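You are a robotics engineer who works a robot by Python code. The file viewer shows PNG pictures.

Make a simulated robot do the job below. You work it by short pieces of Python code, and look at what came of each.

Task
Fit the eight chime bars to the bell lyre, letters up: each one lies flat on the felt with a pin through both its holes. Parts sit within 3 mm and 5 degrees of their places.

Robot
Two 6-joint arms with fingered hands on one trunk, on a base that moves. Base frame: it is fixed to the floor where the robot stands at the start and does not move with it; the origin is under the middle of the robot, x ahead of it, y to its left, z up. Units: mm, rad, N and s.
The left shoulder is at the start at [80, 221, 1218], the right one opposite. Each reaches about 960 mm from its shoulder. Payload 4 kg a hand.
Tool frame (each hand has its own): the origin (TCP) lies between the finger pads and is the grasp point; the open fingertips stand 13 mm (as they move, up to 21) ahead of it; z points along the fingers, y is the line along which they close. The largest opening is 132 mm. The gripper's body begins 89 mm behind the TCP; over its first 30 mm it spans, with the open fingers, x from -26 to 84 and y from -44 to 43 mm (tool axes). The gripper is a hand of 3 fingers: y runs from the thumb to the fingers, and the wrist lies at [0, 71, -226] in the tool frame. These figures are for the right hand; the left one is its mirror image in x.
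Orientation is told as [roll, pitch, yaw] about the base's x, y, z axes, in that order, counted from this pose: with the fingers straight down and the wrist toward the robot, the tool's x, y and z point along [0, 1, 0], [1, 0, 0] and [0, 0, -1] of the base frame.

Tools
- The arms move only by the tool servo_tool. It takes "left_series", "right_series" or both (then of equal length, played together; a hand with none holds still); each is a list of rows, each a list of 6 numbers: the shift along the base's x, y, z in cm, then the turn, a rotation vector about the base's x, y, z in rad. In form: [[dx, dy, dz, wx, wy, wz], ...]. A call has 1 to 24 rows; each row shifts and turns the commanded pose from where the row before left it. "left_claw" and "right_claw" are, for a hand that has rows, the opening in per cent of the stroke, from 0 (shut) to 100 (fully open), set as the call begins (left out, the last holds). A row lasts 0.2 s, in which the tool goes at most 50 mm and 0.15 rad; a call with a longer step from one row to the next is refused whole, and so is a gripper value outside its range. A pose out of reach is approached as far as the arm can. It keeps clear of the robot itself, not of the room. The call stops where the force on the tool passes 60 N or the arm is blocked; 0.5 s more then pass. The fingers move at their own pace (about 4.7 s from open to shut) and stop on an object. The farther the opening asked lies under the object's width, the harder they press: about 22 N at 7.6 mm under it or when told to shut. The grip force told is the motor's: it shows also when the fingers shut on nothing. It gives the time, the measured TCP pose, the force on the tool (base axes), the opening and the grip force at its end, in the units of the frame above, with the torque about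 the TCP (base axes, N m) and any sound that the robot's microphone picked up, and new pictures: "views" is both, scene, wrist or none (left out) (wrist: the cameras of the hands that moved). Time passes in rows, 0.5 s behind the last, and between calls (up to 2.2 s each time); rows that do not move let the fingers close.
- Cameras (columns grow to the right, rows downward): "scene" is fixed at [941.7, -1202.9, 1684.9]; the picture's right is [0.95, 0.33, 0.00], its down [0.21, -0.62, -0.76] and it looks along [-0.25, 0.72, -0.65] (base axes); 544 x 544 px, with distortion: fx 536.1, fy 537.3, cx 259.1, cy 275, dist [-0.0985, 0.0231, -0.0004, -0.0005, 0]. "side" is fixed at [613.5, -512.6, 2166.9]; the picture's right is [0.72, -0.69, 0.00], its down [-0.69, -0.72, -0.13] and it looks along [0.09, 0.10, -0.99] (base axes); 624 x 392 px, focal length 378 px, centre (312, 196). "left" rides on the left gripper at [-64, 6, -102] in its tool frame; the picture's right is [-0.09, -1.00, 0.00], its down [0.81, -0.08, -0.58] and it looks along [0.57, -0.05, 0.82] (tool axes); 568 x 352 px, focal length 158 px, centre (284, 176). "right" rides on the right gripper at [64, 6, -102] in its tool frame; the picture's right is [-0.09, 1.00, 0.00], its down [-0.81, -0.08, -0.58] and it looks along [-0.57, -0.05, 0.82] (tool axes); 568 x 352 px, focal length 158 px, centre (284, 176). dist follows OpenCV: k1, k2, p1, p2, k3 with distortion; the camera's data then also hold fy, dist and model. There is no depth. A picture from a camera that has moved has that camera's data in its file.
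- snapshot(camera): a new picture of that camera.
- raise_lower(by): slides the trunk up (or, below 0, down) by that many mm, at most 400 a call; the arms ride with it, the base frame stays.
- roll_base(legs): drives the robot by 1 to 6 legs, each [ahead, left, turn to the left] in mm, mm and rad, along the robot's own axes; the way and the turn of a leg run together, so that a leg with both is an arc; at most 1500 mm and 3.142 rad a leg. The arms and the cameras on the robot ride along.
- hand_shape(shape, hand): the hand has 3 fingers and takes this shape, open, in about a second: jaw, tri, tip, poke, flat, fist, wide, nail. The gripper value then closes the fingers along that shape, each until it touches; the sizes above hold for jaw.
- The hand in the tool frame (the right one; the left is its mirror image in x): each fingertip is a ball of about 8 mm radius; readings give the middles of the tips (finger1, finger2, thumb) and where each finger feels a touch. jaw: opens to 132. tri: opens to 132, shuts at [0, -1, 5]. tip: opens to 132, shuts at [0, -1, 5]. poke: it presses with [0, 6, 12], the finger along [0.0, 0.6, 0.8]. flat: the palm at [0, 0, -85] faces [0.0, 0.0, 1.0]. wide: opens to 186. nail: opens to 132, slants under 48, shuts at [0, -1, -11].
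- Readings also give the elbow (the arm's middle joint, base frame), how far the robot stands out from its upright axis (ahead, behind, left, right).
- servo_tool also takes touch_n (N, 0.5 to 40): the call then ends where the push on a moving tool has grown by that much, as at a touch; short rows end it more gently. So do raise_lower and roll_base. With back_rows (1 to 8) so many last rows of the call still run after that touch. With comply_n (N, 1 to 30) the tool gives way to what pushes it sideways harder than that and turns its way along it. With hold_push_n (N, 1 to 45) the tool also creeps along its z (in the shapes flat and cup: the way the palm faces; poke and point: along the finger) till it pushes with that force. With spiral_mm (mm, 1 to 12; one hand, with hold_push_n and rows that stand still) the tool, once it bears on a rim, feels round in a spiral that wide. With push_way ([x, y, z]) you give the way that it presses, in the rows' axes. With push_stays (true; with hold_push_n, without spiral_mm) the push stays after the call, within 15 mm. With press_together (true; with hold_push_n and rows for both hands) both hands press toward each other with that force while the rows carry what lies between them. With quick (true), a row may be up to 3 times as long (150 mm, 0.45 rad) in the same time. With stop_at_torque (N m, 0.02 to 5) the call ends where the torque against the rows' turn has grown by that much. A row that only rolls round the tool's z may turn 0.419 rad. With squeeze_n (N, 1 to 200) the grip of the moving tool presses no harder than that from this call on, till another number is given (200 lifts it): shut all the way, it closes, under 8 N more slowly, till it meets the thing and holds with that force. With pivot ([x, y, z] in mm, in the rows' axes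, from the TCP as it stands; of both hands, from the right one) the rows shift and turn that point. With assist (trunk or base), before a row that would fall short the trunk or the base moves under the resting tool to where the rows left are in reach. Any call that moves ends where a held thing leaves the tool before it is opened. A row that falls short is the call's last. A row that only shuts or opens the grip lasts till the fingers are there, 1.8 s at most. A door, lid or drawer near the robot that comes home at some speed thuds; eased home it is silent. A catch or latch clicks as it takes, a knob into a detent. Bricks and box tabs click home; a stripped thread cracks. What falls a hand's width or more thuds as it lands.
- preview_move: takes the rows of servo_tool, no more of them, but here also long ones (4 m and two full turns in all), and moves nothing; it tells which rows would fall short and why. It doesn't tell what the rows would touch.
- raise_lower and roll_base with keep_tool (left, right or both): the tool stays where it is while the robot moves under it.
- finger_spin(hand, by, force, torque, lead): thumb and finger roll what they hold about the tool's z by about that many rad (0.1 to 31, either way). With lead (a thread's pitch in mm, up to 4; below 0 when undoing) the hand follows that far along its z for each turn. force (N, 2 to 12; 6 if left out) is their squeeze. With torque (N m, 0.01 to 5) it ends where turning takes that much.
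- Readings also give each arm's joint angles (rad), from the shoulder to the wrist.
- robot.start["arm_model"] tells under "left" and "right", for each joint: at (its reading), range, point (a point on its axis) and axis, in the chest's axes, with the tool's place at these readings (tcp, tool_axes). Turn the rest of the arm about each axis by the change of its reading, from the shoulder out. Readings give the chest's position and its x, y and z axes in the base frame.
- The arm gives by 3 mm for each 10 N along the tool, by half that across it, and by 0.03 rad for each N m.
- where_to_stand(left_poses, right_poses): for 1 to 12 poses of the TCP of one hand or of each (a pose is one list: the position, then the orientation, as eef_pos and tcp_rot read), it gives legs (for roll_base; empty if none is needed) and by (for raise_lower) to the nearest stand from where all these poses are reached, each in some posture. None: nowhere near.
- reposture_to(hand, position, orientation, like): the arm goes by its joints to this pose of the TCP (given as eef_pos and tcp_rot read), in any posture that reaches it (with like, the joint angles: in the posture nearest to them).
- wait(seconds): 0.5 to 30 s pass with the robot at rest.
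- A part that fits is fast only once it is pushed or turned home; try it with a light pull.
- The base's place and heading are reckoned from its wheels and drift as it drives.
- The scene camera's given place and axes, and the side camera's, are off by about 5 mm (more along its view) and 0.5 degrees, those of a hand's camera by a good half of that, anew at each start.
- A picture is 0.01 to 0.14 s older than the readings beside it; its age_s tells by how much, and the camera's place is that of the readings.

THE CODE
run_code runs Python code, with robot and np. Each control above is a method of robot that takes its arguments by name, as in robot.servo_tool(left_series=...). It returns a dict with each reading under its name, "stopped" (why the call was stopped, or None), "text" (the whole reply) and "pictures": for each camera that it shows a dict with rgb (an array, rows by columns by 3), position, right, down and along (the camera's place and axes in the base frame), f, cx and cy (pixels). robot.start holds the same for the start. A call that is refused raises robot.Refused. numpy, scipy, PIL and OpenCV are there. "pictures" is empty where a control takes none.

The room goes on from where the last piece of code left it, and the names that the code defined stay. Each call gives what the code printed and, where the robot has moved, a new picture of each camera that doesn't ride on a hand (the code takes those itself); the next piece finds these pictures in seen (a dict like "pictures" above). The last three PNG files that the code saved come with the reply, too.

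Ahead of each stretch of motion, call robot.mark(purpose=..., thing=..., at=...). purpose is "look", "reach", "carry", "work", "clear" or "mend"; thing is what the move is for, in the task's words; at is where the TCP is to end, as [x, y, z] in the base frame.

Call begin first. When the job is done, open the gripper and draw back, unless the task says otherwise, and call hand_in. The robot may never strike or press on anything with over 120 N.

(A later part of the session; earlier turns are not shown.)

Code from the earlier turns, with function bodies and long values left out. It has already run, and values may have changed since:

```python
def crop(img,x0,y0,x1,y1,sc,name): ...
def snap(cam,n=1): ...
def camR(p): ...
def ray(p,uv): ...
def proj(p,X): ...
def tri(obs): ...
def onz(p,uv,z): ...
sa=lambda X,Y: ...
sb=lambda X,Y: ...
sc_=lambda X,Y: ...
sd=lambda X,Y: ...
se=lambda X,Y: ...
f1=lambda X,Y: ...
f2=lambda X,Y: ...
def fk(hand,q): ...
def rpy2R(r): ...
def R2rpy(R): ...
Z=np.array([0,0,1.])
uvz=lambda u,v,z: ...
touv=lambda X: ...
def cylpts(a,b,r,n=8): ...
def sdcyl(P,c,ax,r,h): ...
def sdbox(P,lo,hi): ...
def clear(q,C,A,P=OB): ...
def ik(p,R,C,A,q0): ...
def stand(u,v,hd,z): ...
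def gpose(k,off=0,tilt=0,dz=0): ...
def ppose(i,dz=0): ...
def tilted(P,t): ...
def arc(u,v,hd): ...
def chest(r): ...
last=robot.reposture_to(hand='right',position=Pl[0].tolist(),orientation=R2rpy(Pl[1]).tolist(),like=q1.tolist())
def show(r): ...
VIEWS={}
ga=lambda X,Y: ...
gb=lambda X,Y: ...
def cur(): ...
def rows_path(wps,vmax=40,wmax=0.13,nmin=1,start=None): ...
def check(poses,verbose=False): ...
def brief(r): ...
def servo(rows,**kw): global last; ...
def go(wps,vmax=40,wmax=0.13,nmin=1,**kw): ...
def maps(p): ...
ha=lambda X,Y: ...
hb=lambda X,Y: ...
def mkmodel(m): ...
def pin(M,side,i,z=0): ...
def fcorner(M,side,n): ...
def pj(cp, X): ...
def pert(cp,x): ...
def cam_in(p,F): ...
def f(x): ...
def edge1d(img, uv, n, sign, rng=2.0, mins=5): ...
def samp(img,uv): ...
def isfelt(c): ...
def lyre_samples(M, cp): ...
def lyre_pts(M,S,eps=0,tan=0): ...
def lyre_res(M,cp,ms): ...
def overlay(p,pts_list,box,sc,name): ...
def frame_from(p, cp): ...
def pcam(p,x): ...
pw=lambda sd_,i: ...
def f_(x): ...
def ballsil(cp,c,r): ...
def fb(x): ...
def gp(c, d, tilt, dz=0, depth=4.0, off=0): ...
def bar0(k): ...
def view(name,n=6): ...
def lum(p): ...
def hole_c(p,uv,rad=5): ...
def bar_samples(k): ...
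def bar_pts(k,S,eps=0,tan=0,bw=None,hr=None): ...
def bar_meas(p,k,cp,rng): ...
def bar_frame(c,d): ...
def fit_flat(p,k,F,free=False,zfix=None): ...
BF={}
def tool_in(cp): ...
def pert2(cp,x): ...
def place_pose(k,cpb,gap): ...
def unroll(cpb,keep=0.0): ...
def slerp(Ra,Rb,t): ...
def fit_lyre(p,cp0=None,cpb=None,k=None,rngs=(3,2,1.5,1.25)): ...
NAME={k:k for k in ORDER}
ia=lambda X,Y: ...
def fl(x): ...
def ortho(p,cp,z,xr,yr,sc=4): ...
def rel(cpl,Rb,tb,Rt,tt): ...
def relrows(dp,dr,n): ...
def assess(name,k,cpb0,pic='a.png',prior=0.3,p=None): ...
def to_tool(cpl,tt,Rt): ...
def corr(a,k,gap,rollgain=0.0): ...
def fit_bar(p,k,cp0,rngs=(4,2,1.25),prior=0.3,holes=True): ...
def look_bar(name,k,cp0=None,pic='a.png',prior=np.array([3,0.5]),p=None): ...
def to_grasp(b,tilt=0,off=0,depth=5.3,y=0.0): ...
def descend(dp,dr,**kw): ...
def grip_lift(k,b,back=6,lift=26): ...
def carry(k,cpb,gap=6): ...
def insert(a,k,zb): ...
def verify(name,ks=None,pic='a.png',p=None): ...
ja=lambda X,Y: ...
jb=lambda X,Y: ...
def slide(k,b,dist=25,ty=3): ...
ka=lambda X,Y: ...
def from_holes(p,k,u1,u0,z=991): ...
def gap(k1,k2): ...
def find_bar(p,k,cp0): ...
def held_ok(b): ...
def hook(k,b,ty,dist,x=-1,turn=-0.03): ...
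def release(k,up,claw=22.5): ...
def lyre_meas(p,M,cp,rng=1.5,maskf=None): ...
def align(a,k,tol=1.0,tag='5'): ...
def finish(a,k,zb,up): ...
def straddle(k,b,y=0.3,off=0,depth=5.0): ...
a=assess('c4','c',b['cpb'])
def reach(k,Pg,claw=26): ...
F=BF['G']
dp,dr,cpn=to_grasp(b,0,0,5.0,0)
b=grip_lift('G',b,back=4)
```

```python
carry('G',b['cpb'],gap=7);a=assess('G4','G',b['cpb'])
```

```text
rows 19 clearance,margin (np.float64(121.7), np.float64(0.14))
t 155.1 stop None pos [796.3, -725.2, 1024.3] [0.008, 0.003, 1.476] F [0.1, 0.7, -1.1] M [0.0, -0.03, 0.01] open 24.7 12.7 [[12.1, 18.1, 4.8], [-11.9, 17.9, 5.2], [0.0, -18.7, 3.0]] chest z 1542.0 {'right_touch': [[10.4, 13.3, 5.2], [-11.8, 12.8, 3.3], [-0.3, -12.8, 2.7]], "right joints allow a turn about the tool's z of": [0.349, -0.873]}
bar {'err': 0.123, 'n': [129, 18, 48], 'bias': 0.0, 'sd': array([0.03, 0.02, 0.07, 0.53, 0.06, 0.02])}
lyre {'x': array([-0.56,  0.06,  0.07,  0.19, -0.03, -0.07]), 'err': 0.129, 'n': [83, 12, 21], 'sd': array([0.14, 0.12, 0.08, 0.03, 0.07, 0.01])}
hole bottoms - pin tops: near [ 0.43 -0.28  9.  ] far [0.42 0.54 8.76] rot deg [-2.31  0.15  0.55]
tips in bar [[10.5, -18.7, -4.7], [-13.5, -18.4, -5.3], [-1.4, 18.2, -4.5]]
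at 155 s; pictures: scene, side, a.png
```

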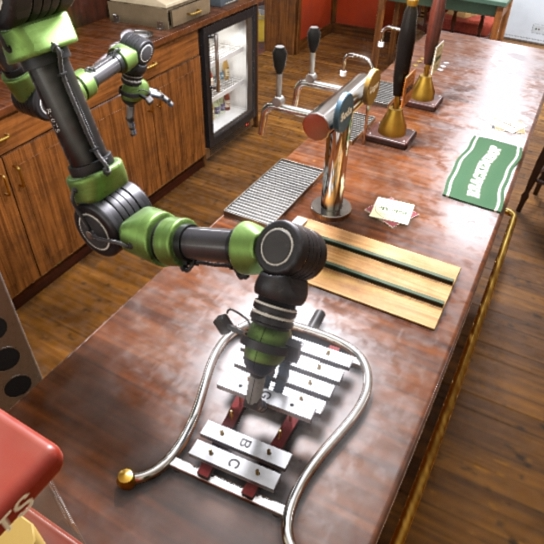

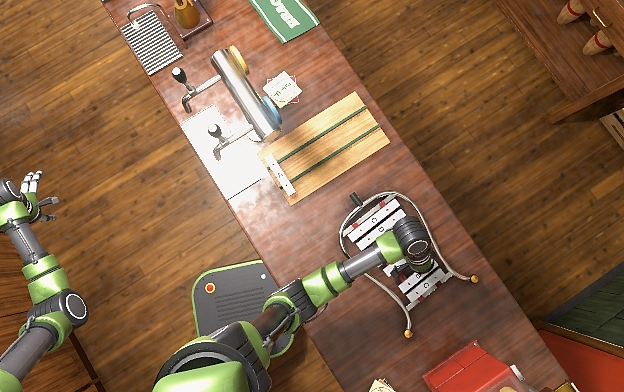

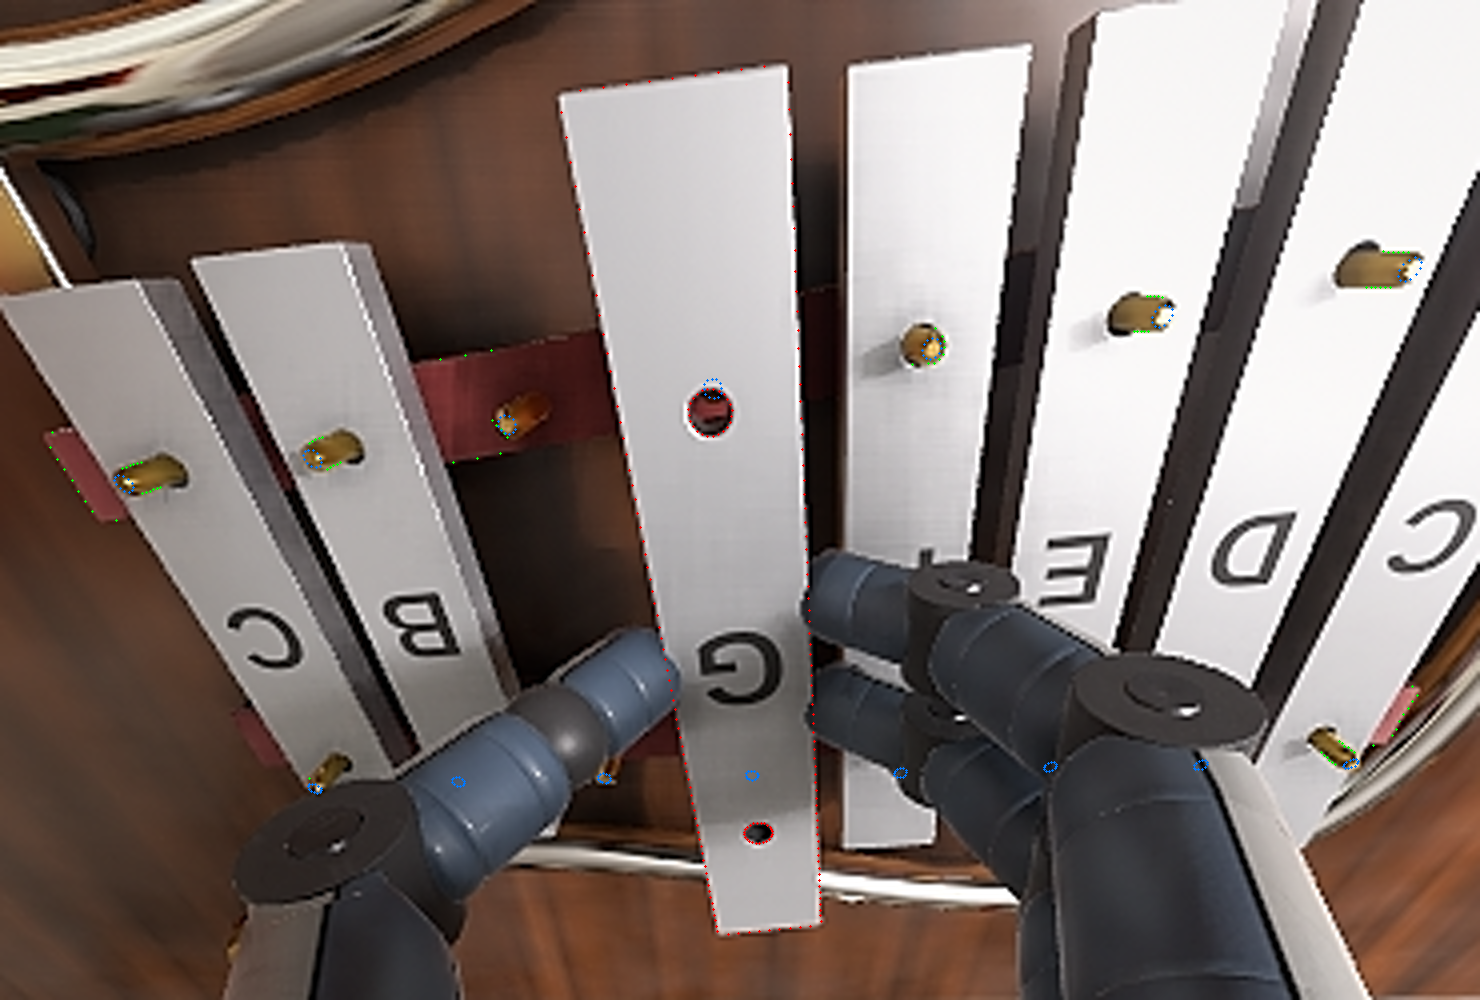

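```python
finish(a,'G',12.6,17)
```

```text
t 156.5 stop None pos [795.8, -727.1, 1018.0] [0.013, 0.001, 1.458] F [-0.5, 0.2, -1.3] M [-0.02, 0.01, 0.02] open 23.5 13.2 [[12.6, 18.3, 5.1], [-11.9, 17.9, 5.2], [0.2, -19.1, 3.4]] chest z 1542.0 {'right_touch': [[11.1, 12.7, 5.1], [-11.7, 12.4, 5.7], [0.2, -13.0, 3.9]], "right joints allow a turn about the tool's z of": [0.349, -0.873]}
bar {'err': 0.135, 'n': [127, 18, 48], 'bias': 0.02, 'sd': array([0.03, 0.02, 0.07, 0.54, 0.06, 0.02])}
lyre {'x': array([-0.  ,  0.09, -0.46,  0.18, -0.04, -0.1 ]), 'err': 0.145, 'n': [88, 16, 21], 'sd': array([0.14, 0.1 , 0.07, 0.03, 0.07, 0.01])}
hole bottoms - pin tops: near [-0.22 -1.02  2.37] far [-0.23 -1.61  1.22] rot deg [-1.61  0.77 -0.39]
tips in bar [[10.9, -19.2, -5.0], [-13.6, -18.6, -5.1], [-1.2, 18.3, -4.4]]
t 157.3 stop None pos [795.6, -724.3, 1017.7] [-0.003, 0.003, 1.463] F [-0.4, 1.3, -0.2] M [0.02, -0.01, -0.01] open 23.5 12.9 [[12.6, 18.3, 5.1], [-11.9, 17.9, 5.2], [0.2, -19.1, 3.4]] chest z 1542.0 {'right_touch': [[10.5, 12.4, 5.0], [-11.9, 13.3, 4.7], [-0.3, -13.4, 4.1]], "right joints allow a turn about the tool's z of": [0.349, -0.873]}
bar {'err': 0.144, 'n': [128, 18, 48], 'bias': 0.02, 'sd': array([0.03, 0.02, 0.07, 0.47, 0.06, 0.02])}
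lyre {'x': array([ 0.92, -0.67, -0.35,  0.1 ,  0.24, -0.04]), 'err': 0.129, 'n': [93, 16, 21], 'sd': array([0.14, 0.11, 0.07, 0.03, 0.07, 0.01])}
hole bottoms - pin tops: near [0.11 0.17 1.66] far [0.11 0.26 1.45] rot deg [-1.68  0.14  0.06]
tips in bar [[10.9, -19.2, -5.1], [-13.6, -18.6, -5.2], [-1.2, 18.3, -4.4]]
t 158.8 stop None pos [794.8, -724.9, 1007.5] [-0.003, 0.001, 1.463] F [0.0, -0.3, -0.9] M [0.02, 0.04, -0.01] open 23.5 12.9 [[12.6, 18.3, 5.1], [-11.9, 17.9, 5.2], [-0.6, -20.0, 4.1]] chest z 1542.0 {'right_touch': [[11.1, 13.3, 4.9], [-11.6, 13.3, 4.6], [0.4, -12.8, 4.0]], "right joints allow a turn about the tool's z of": [0.524, -0.873]}
bar {'err': 0.143, 'n': [127, 18, 46], 'bias': 0.05, 'sd': array([0.03, 0.02, 0.07, 0.57, 0.07, 0.02])}
lyre {'x': array([ 0.25, -0.42,  0.95,  0.2 ,  0.21, -0.03]), 'err': 0.113, 'n': [116, 13, 13], 'sd': array([0.17, 0.09, 0.14, 0.03, 0.09, 0.01])}
hole bottoms - pin tops: near [ 0.12  0.08 -7.81] far [ 0.12  0.11 -7.96] rot deg [-0.92  0.1   0.02]
tips in bar [[10.9, -19.2, -5.3], [-13.6, -18.6, -5.3], [-2.0, 19.2, -4.9]]
t 160.6 stop None pos [794.7, -724.4, 1022.6] [-0.005, 0.001, 1.463] F [-0.8, -0.8, 0.7] M [0.01, 0.0, -0.02] open 30.4 0.2 [[12.7, 22.2, 4.2], [-12.2, 21.6, 4.8], [0.9, -24.1, 4.0]] chest z 1542.0 {"right joints allow a turn about the tool's z of": [0.349, -0.873]}
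lyre {'x': array([ 0.06, -0.27, -1.32,  0.13, -0.01, -0.06]), 'err': 0.107, 'n': [127, 25, 22], 'sd': array([0.13, 0.09, 0.08, 0.03, 0.06, 0.01])}
G off [-0.25  0.11 -0.57] rot [-0.    0.03  0.73] 0.135 [140, 18, 0]
at 161 s; pictures: scene, side, a.png, b.png
```

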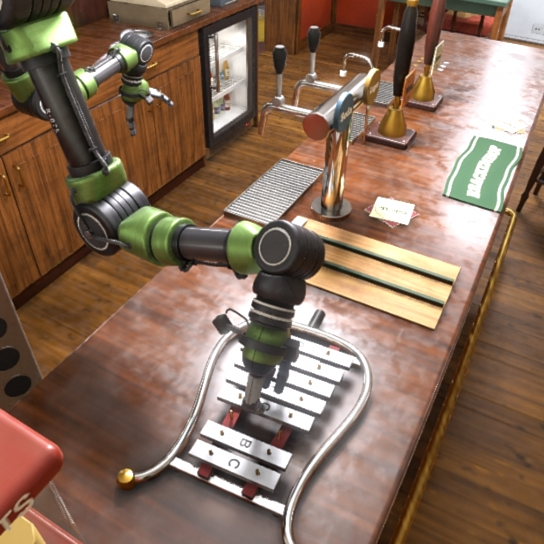

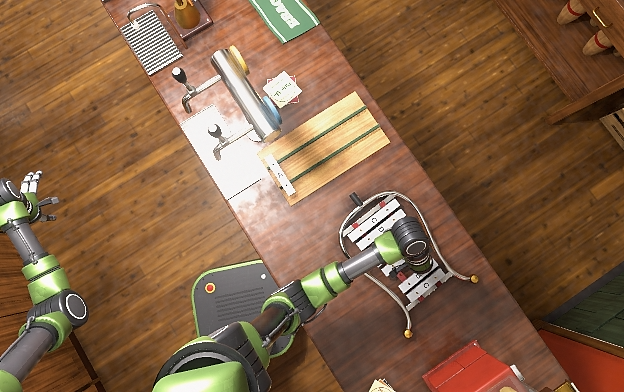

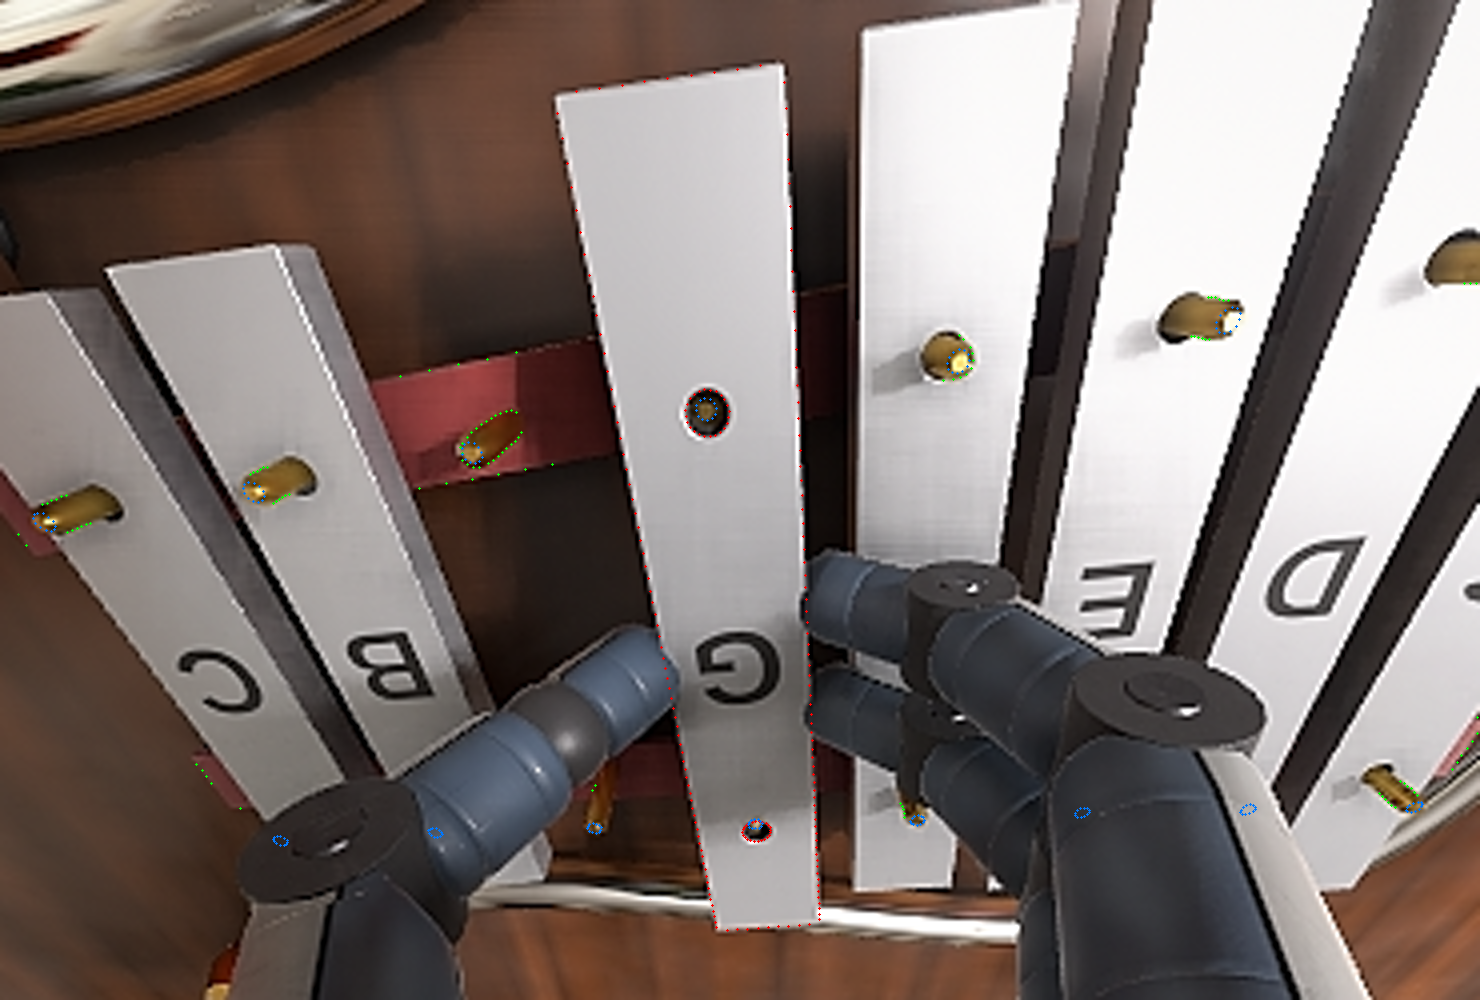

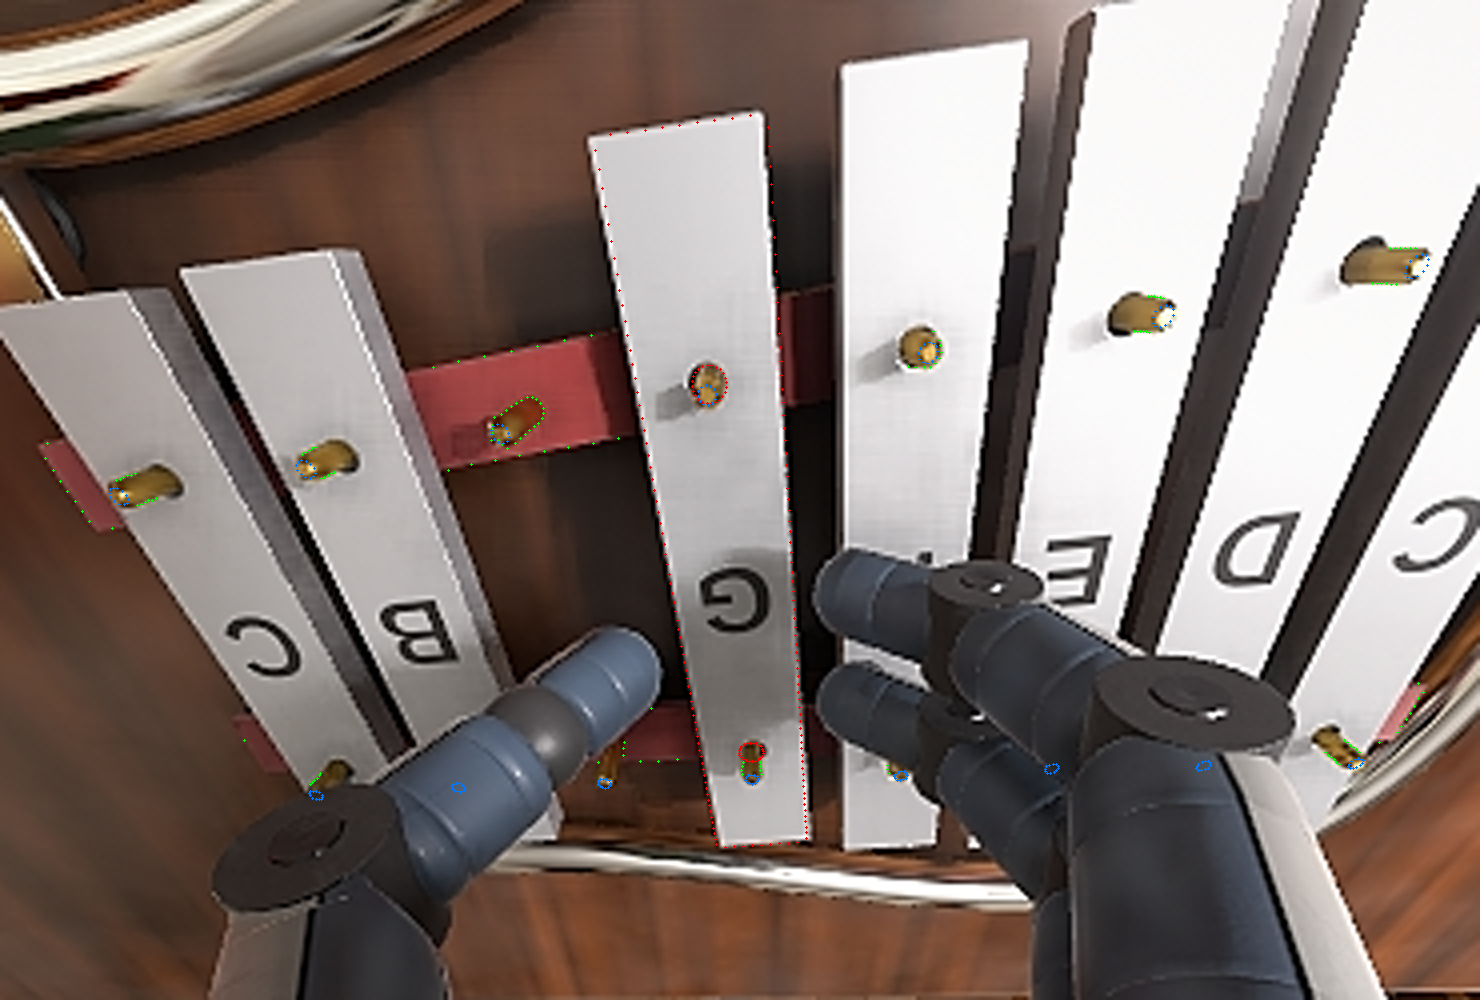

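```python
F=fit_flat(VIEWS['D0'],'A',BF['A'],zfix=991.0)[0];BF['A']=F
print(F[0],[check([gp(F[0],F[1][:,0],3,dz=dz,depth=5.5,off=o)]) for dz,o in((24,5),(0,0))])
reach('A',gp(F[0],F[1][:,0],3,dz=24,depth=5.5,off=5),claw=27)
b=look_bar('A0','A')
D1=snap('side',3);crop(D1['rgb'],195,90,335,220,8,'b.png')
```

```text
[ 696.9  -274.06  991.  ] [(np.float64(34.8), np.float64(0.28)), (np.float64(38.0), np.float64(0.29))]
rows 15 clearance,margin (np.float64(34.8), np.float64(0.27))
t 165.1 stop None pos [695.6, -280.7, 1015.2] [-0.052, 0.0, 2.957] F [-0.6, -0.5, -0.6] M [0.02, 0.0, 0.03] open 36.0 0.0 [[11.9, 24.6, 5.2], [-12.2, 26.2, 5.2], [-0.5, -27.0, 4.1]] chest z 1542.2 {"right joints allow a turn about the tool's z of": [0.873, -0.349]}
A0 {'err': 0.186, 'n': [104, 9, 48], 'bias': 0.1, 'sd': array([0.05, 0.03, 0.15, 0.07, 0.15, 0.04])} 
  tips in bar [[18.8, -22.2, 17.8], [-5.3, -23.7, 19.0], [6.5, 29.5, 19.5]] bar [ 696.3  -273.97  992.04] [   0.     -0.   -100.49]
at 165 s; pictures: scene, side, a.png, b.png
```

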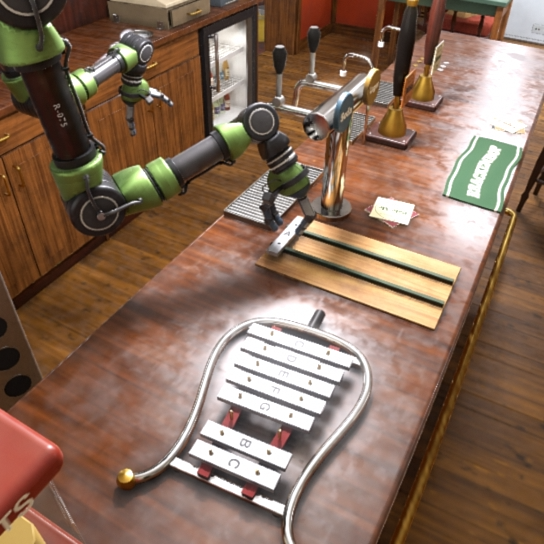

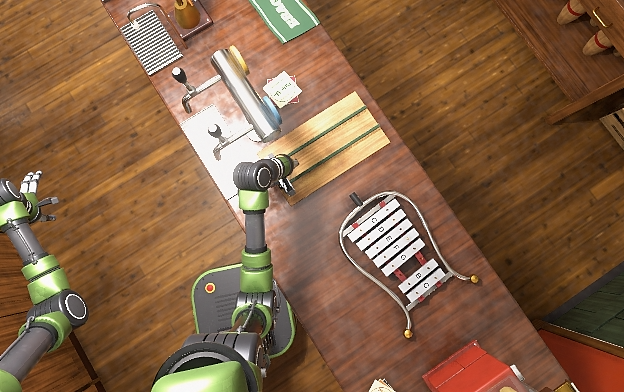

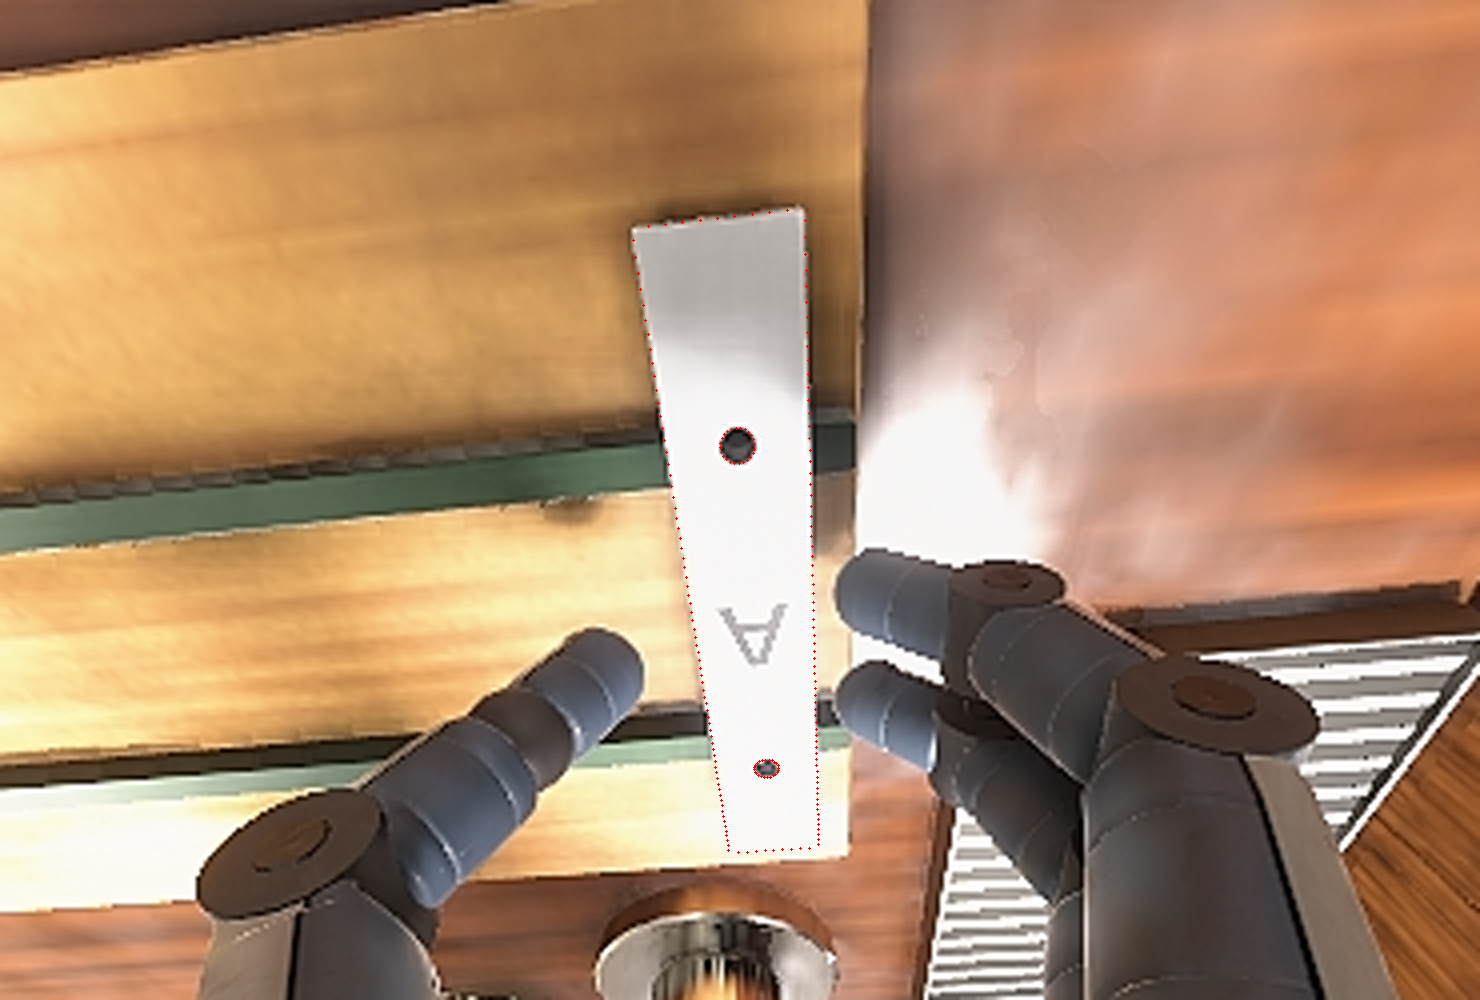

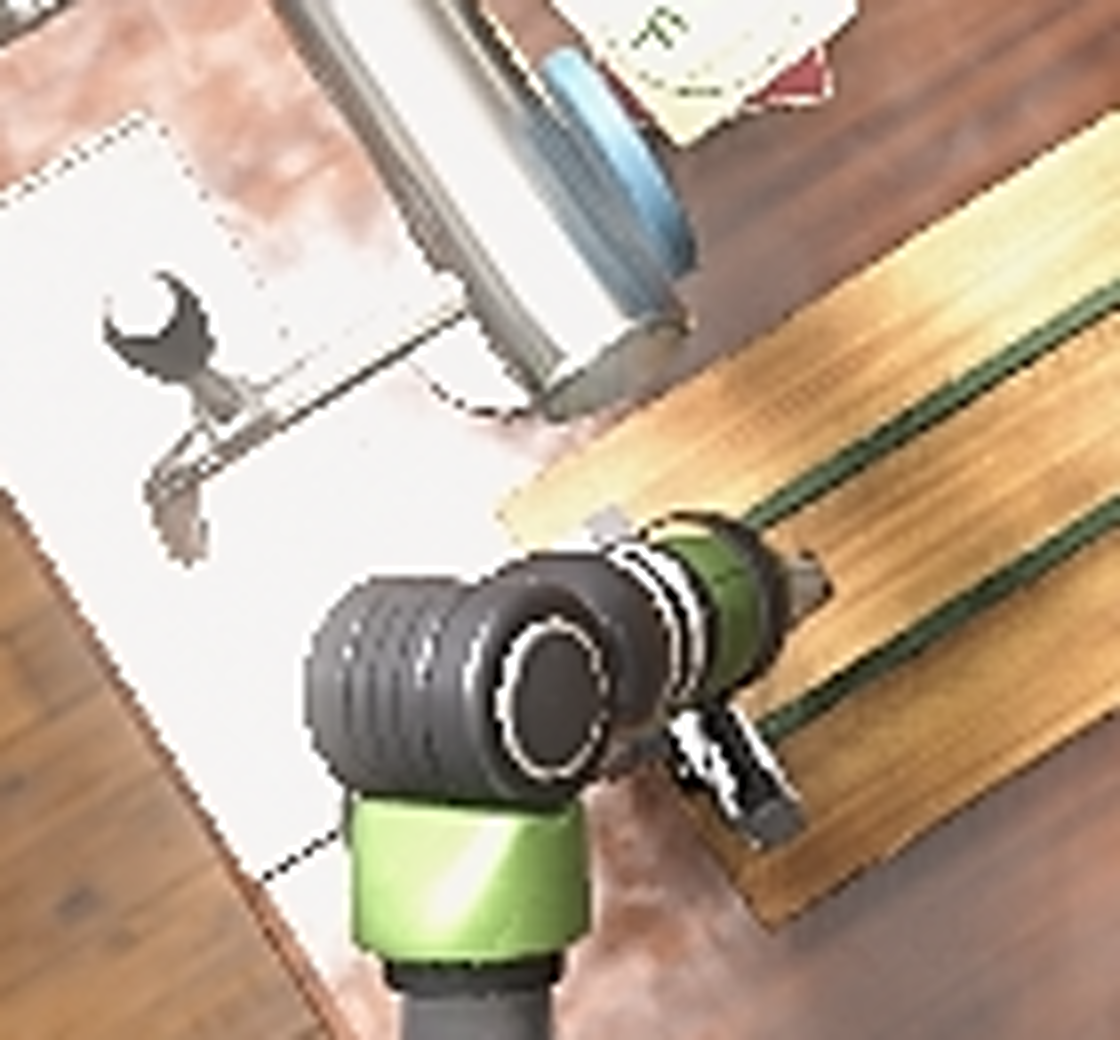

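```python
dp,dr,cpn=to_grasp(b,1,0,5.2,0);descend(dp,dr)
b=look_bar('A1','A',cpn,pic='b.png')
assert abs(b['tp'][1])<3 and abs(b['tp'][2]+0.7)<2.5 and 'right_touch' not in last
b=grip_lift('A',b,back=10);assert held_ok(b)
carry('A',b['cpb'],gap=6);a=assess('A4','A',b['cpb'])
```

```text
t 166.3 stop None pos [694.7, -272.2, 992.6] [-0.024, 0.0, 2.957] F [0.4, -0.7, -0.7] M [0.0, 0.01, 0.0] open 36.0 0.0 [[11.9, 24.6, 5.2], [-12.2, 26.2, 5.2], [-0.5, -27.0, 4.1]] chest z 1542.2 {"right joints allow a turn about the tool's z of": [0.873, -0.524]}
A1 {'err': 0.207, 'n': [103, 18, 48], 'bias': 0.05, 'sd': array([0.03, 0.02, 0.12, 0.07, 0.1 , 0.03])} 
  tips in bar [[11.3, -23.7, -4.9], [-12.8, -25.2, -4.5], [-0.9, 27.9, -3.6]] bar [ 695.5  -272.54  991.16] [   0.03    0.46 -100.36]
t 167.5 stop None pos [694.3, -272.5, 989.3] [-0.024, 0.0, 2.957] F [-1.4, -0.6, -0.5] M [0.04, -0.03, 0.0] open 25.3 13.1 [[11.8, 18.9, 5.5], [-12.2, 18.9, 5.6], [0.4, -19.0, 2.6]] chest z 1542.2 {'right_mean force': [-0.18, 0.2, 0.27], 'right_touch': [[11.4, 13.8, 4.8], [-11.7, 14.6, 5.0], [0.2, -11.9, 2.4]], "right joints allow a turn about the tool's z of": [0.873, -0.524]}
A2 {'err': 0.176, 'n': [102, 18, 48], 'bias': 0.05, 'sd': array([0.03, 0.02, 0.09, 0.48, 0.08, 0.03])} 
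  tips in bar [[10.8, -19.1, -7.2], [-13.2, -19.1, -6.8], [-0.4, 18.8, -4.1]] bar [ 695.84 -273.52  990.65] [   0.06    0.41 -100.35]
t 168.7 stop None pos [690.9, -280.7, 1017.6] [-0.024, 0.0, 2.958] F [0.1, -0.3, -0.6] M [-0.02, 0.0, -0.01] open 24.8 13.7 [[11.8, 18.9, 5.5], [-12.2, 18.9, 5.6], [0.4, -19.0, 2.6]] chest z 1542.2 {'right_touch': [[11.9, 13.9, 4.8], [-12.4, 14.0, 5.6], [0.0, -12.5, 3.2]], "right joints allow a turn about the tool's z of": [0.873, -0.524]}
A3 {'err': 0.172, 'n': [102, 18, 48], 'bias': -0.0, 'sd': array([0.03, 0.03, 0.09, 0.59, 0.08, 0.03])} 
  tips in bar [[10.9, -18.9, -7.0], [-13.1, -18.9, -6.6], [-0.4, 19.0, -4.2]] bar [ 691.47 -281.88 1018.99] [   0.55    0.39 -100.39]
rows 19 clearance,margin (np.float64(37.7), np.float64(0.28))
t 173.6 stop None pos [793.3, -761.1, 1019.9] [-0.021, 0.007, 1.474] F [0.5, 0.2, -0.4] M [-0.01, 0.01, 0.01] open 23.3 13.4 [[12.0, 18.2, 5.2], [-12.2, 18.9, 5.6], [0.1, -19.8, 2.9]] chest z 1541.8 {'right_touch': [[12.4, 12.6, 4.8], [-12.0, 13.3, 5.0], [-0.3, -12.9, 2.9]], "right joints allow a turn about the tool's z of": [0.524, -0.873]}
bar {'err': 0.134, 'n': [133, 18, 48], 'bias': 0.04, 'sd': array([0.03, 0.02, 0.08, 0.54, 0.07, 0.02])}
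lyre {'x': array([ 0.07, -1.14,  1.18,  0.65, -0.11, -0.09]), 'err': 0.105, 'n': [93, 7, 14], 'sd': array([0.28, 0.38, 0.28, 0.16, 0.14, 0.02])}
hole bottoms - pin tops: near [ 2.67 -1.32  5.8 ] far [ 2.67 -0.97  5.52] rot deg [-0.71  0.2   0.25]
tips in bar [[11.0, -19.1, -6.2], [-13.2, -19.7, -6.0], [-0.8, 19.0, -4.3]]
at 174 s; pictures: scene, side, b.png, a.png
```

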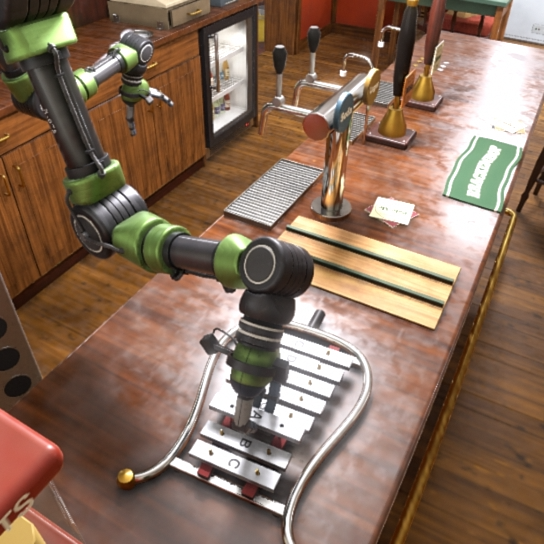

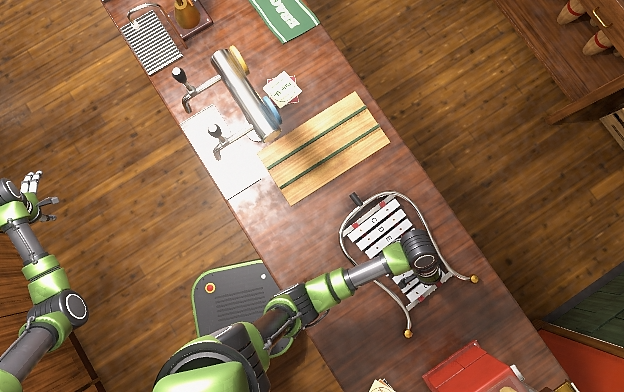

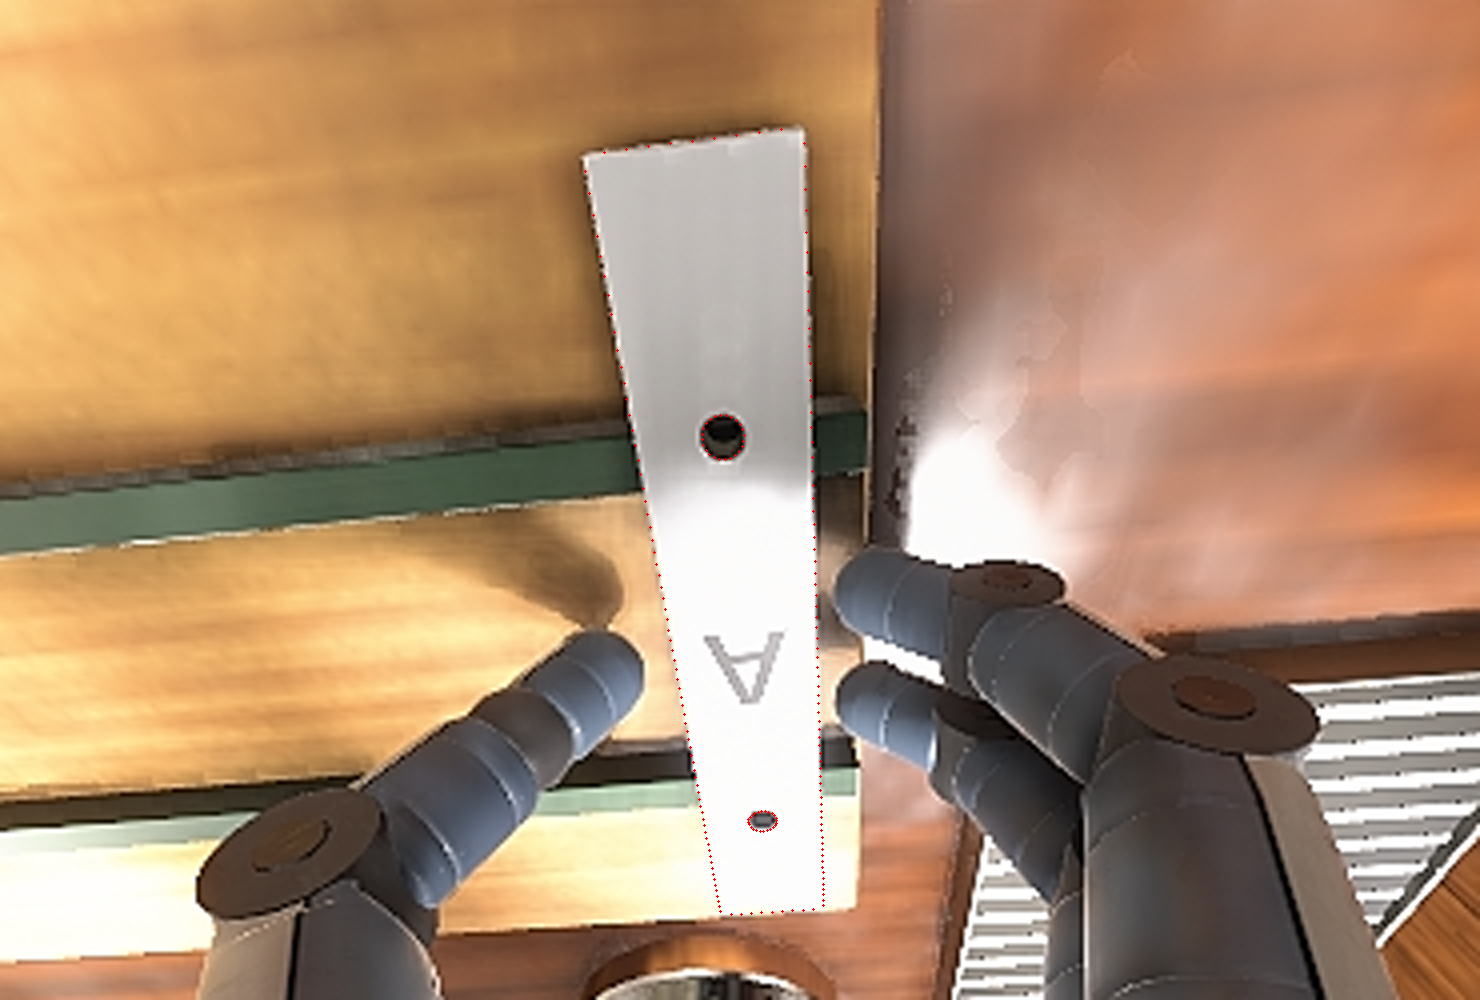

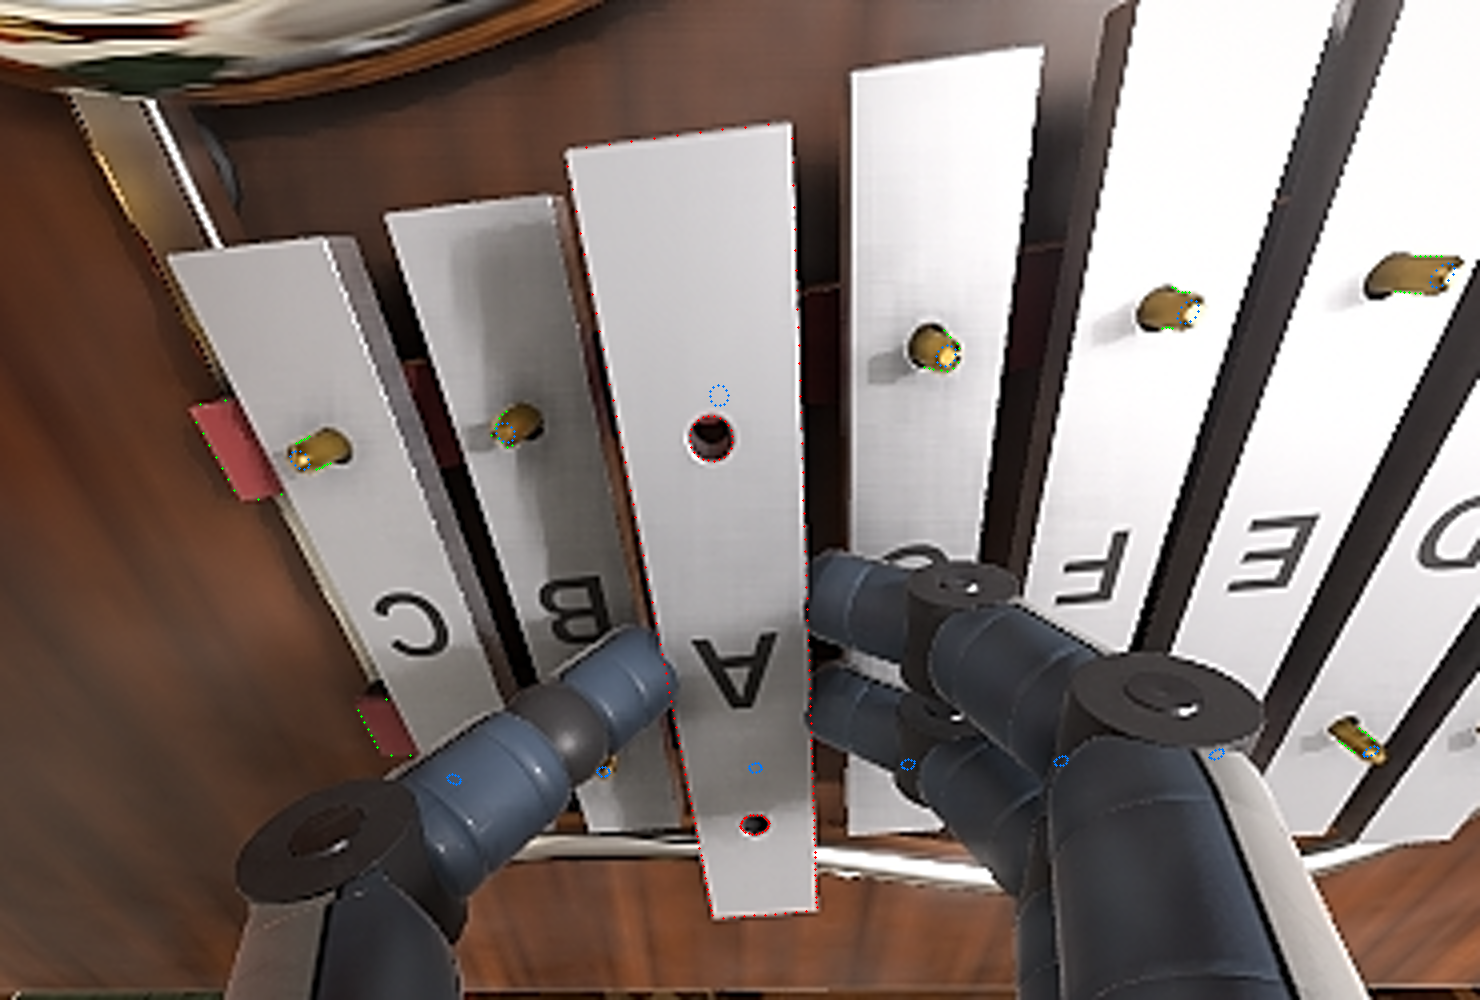

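```python
finish(a,'A',13.8,17)
```

```text
t 174.3 stop None pos [790.3, -761.0, 1016.6] [-0.02, 0.004, 1.466] F [-0.7, 0.8, -1.7] M [0.01, 0.03, 0.01] open 23.3 13.1 [[12.0, 18.2, 5.2], [-12.2, 18.9, 5.6], [0.1, -19.8, 2.9]] chest z 1541.8 {'right_touch': [[11.7, 12.7, 4.5], [-12.6, 13.1, 4.9], [0.0, -13.4, 2.8]], "right joints allow a turn about the tool's z of": [0.524, -0.873]}
bar {'err': 0.144, 'n': [131, 18, 48], 'bias': 0.03, 'sd': array([0.03, 0.02, 0.08, 0.48, 0.07, 0.02])}
lyre {'x': array([ 1.03, -1.1 ,  1.63,  0.38, -0.  ,  0.11]), 'err': 0.089, 'n': [98, 4, 14], 'sd': array([0.28, 0.25, 0.17, 0.11, 0.14, 0.01])}
hole bottoms - pin tops: near [-0.27 -0.19  2.71] far [-0.27 -0.24  2.3 ] rot deg [-1.1   0.29 -0.04]
tips in bar [[11.0, -19.1, -6.1], [-13.2, -19.7, -5.9], [-0.8, 19.0, -4.3]]
t 175.6 stop None pos [790.2, -761.1, 1007.7] [-0.026, 0.001, 1.467] F [0.5, 0.6, -1.3] M [-0.02, -0.02, 0.01] open 23.3 12.8 [[12.0, 18.2, 5.2], [-12.2, 18.9, 5.6], [0.1, -19.8, 2.9]] chest z 1541.8 {'right_touch': [[12.2, 13.0, 4.7], [-12.3, 12.9, 4.3], [-0.2, -12.4, 3.2]], "right joints allow a turn about the tool's z of": [0.524, -0.873]}
bar {'err': 0.122, 'n': [129, 18, 48], 'bias': 0.02, 'sd': array([0.02, 0.02, 0.07, 0.52, 0.07, 0.02])}
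lyre {'x': array([ 0.76,  0.83, -0.43,  0.41,  0.3 , -0.  ]), 'err': 0.117, 'n': [107, 3, 11], 'sd': array([0.27, 0.22, 0.18, 0.1 , 0.15, 0.01])}
hole bottoms - pin tops: near [-0.15 -0.62 -7.76] far [-0.15 -0.67 -7.61] rot deg [-1.45 -0.1  -0.04]
tips in bar [[10.9, -19.1, -5.9], [-13.3, -19.7, -5.8], [-0.7, 19.0, -4.5]]
t 177.5 stop None pos [789.9, -760.9, 1024.9] [-0.026, 0.001, 1.467] F [-0.3, 0.9, 0.0] M [0.01, 0.0, -0.02] open 28.9 0.1 [[12.2, 22.8, 5.7], [-11.9, 21.7, 5.1], [-0.2, -23.1, 3.0]] chest z 1541.8 {"right joints allow a turn about the tool's z of": [0.524, -0.873]}
lyre {'x': array([ 0.35, -1.07,  0.62,  0.57, -0.03, -0.02]), 'err': 0.11, 'n': [103, 6, 14], 'sd': array([0.29, 0.29, 0.22, 0.12, 0.14, 0.01])}
A off [-0.27 -0.27  0.35] rot [0.   0.01 0.43] 0.15 [140, 18, 0]
at 177 s; pictures: scene, side, a.png, b.png
```

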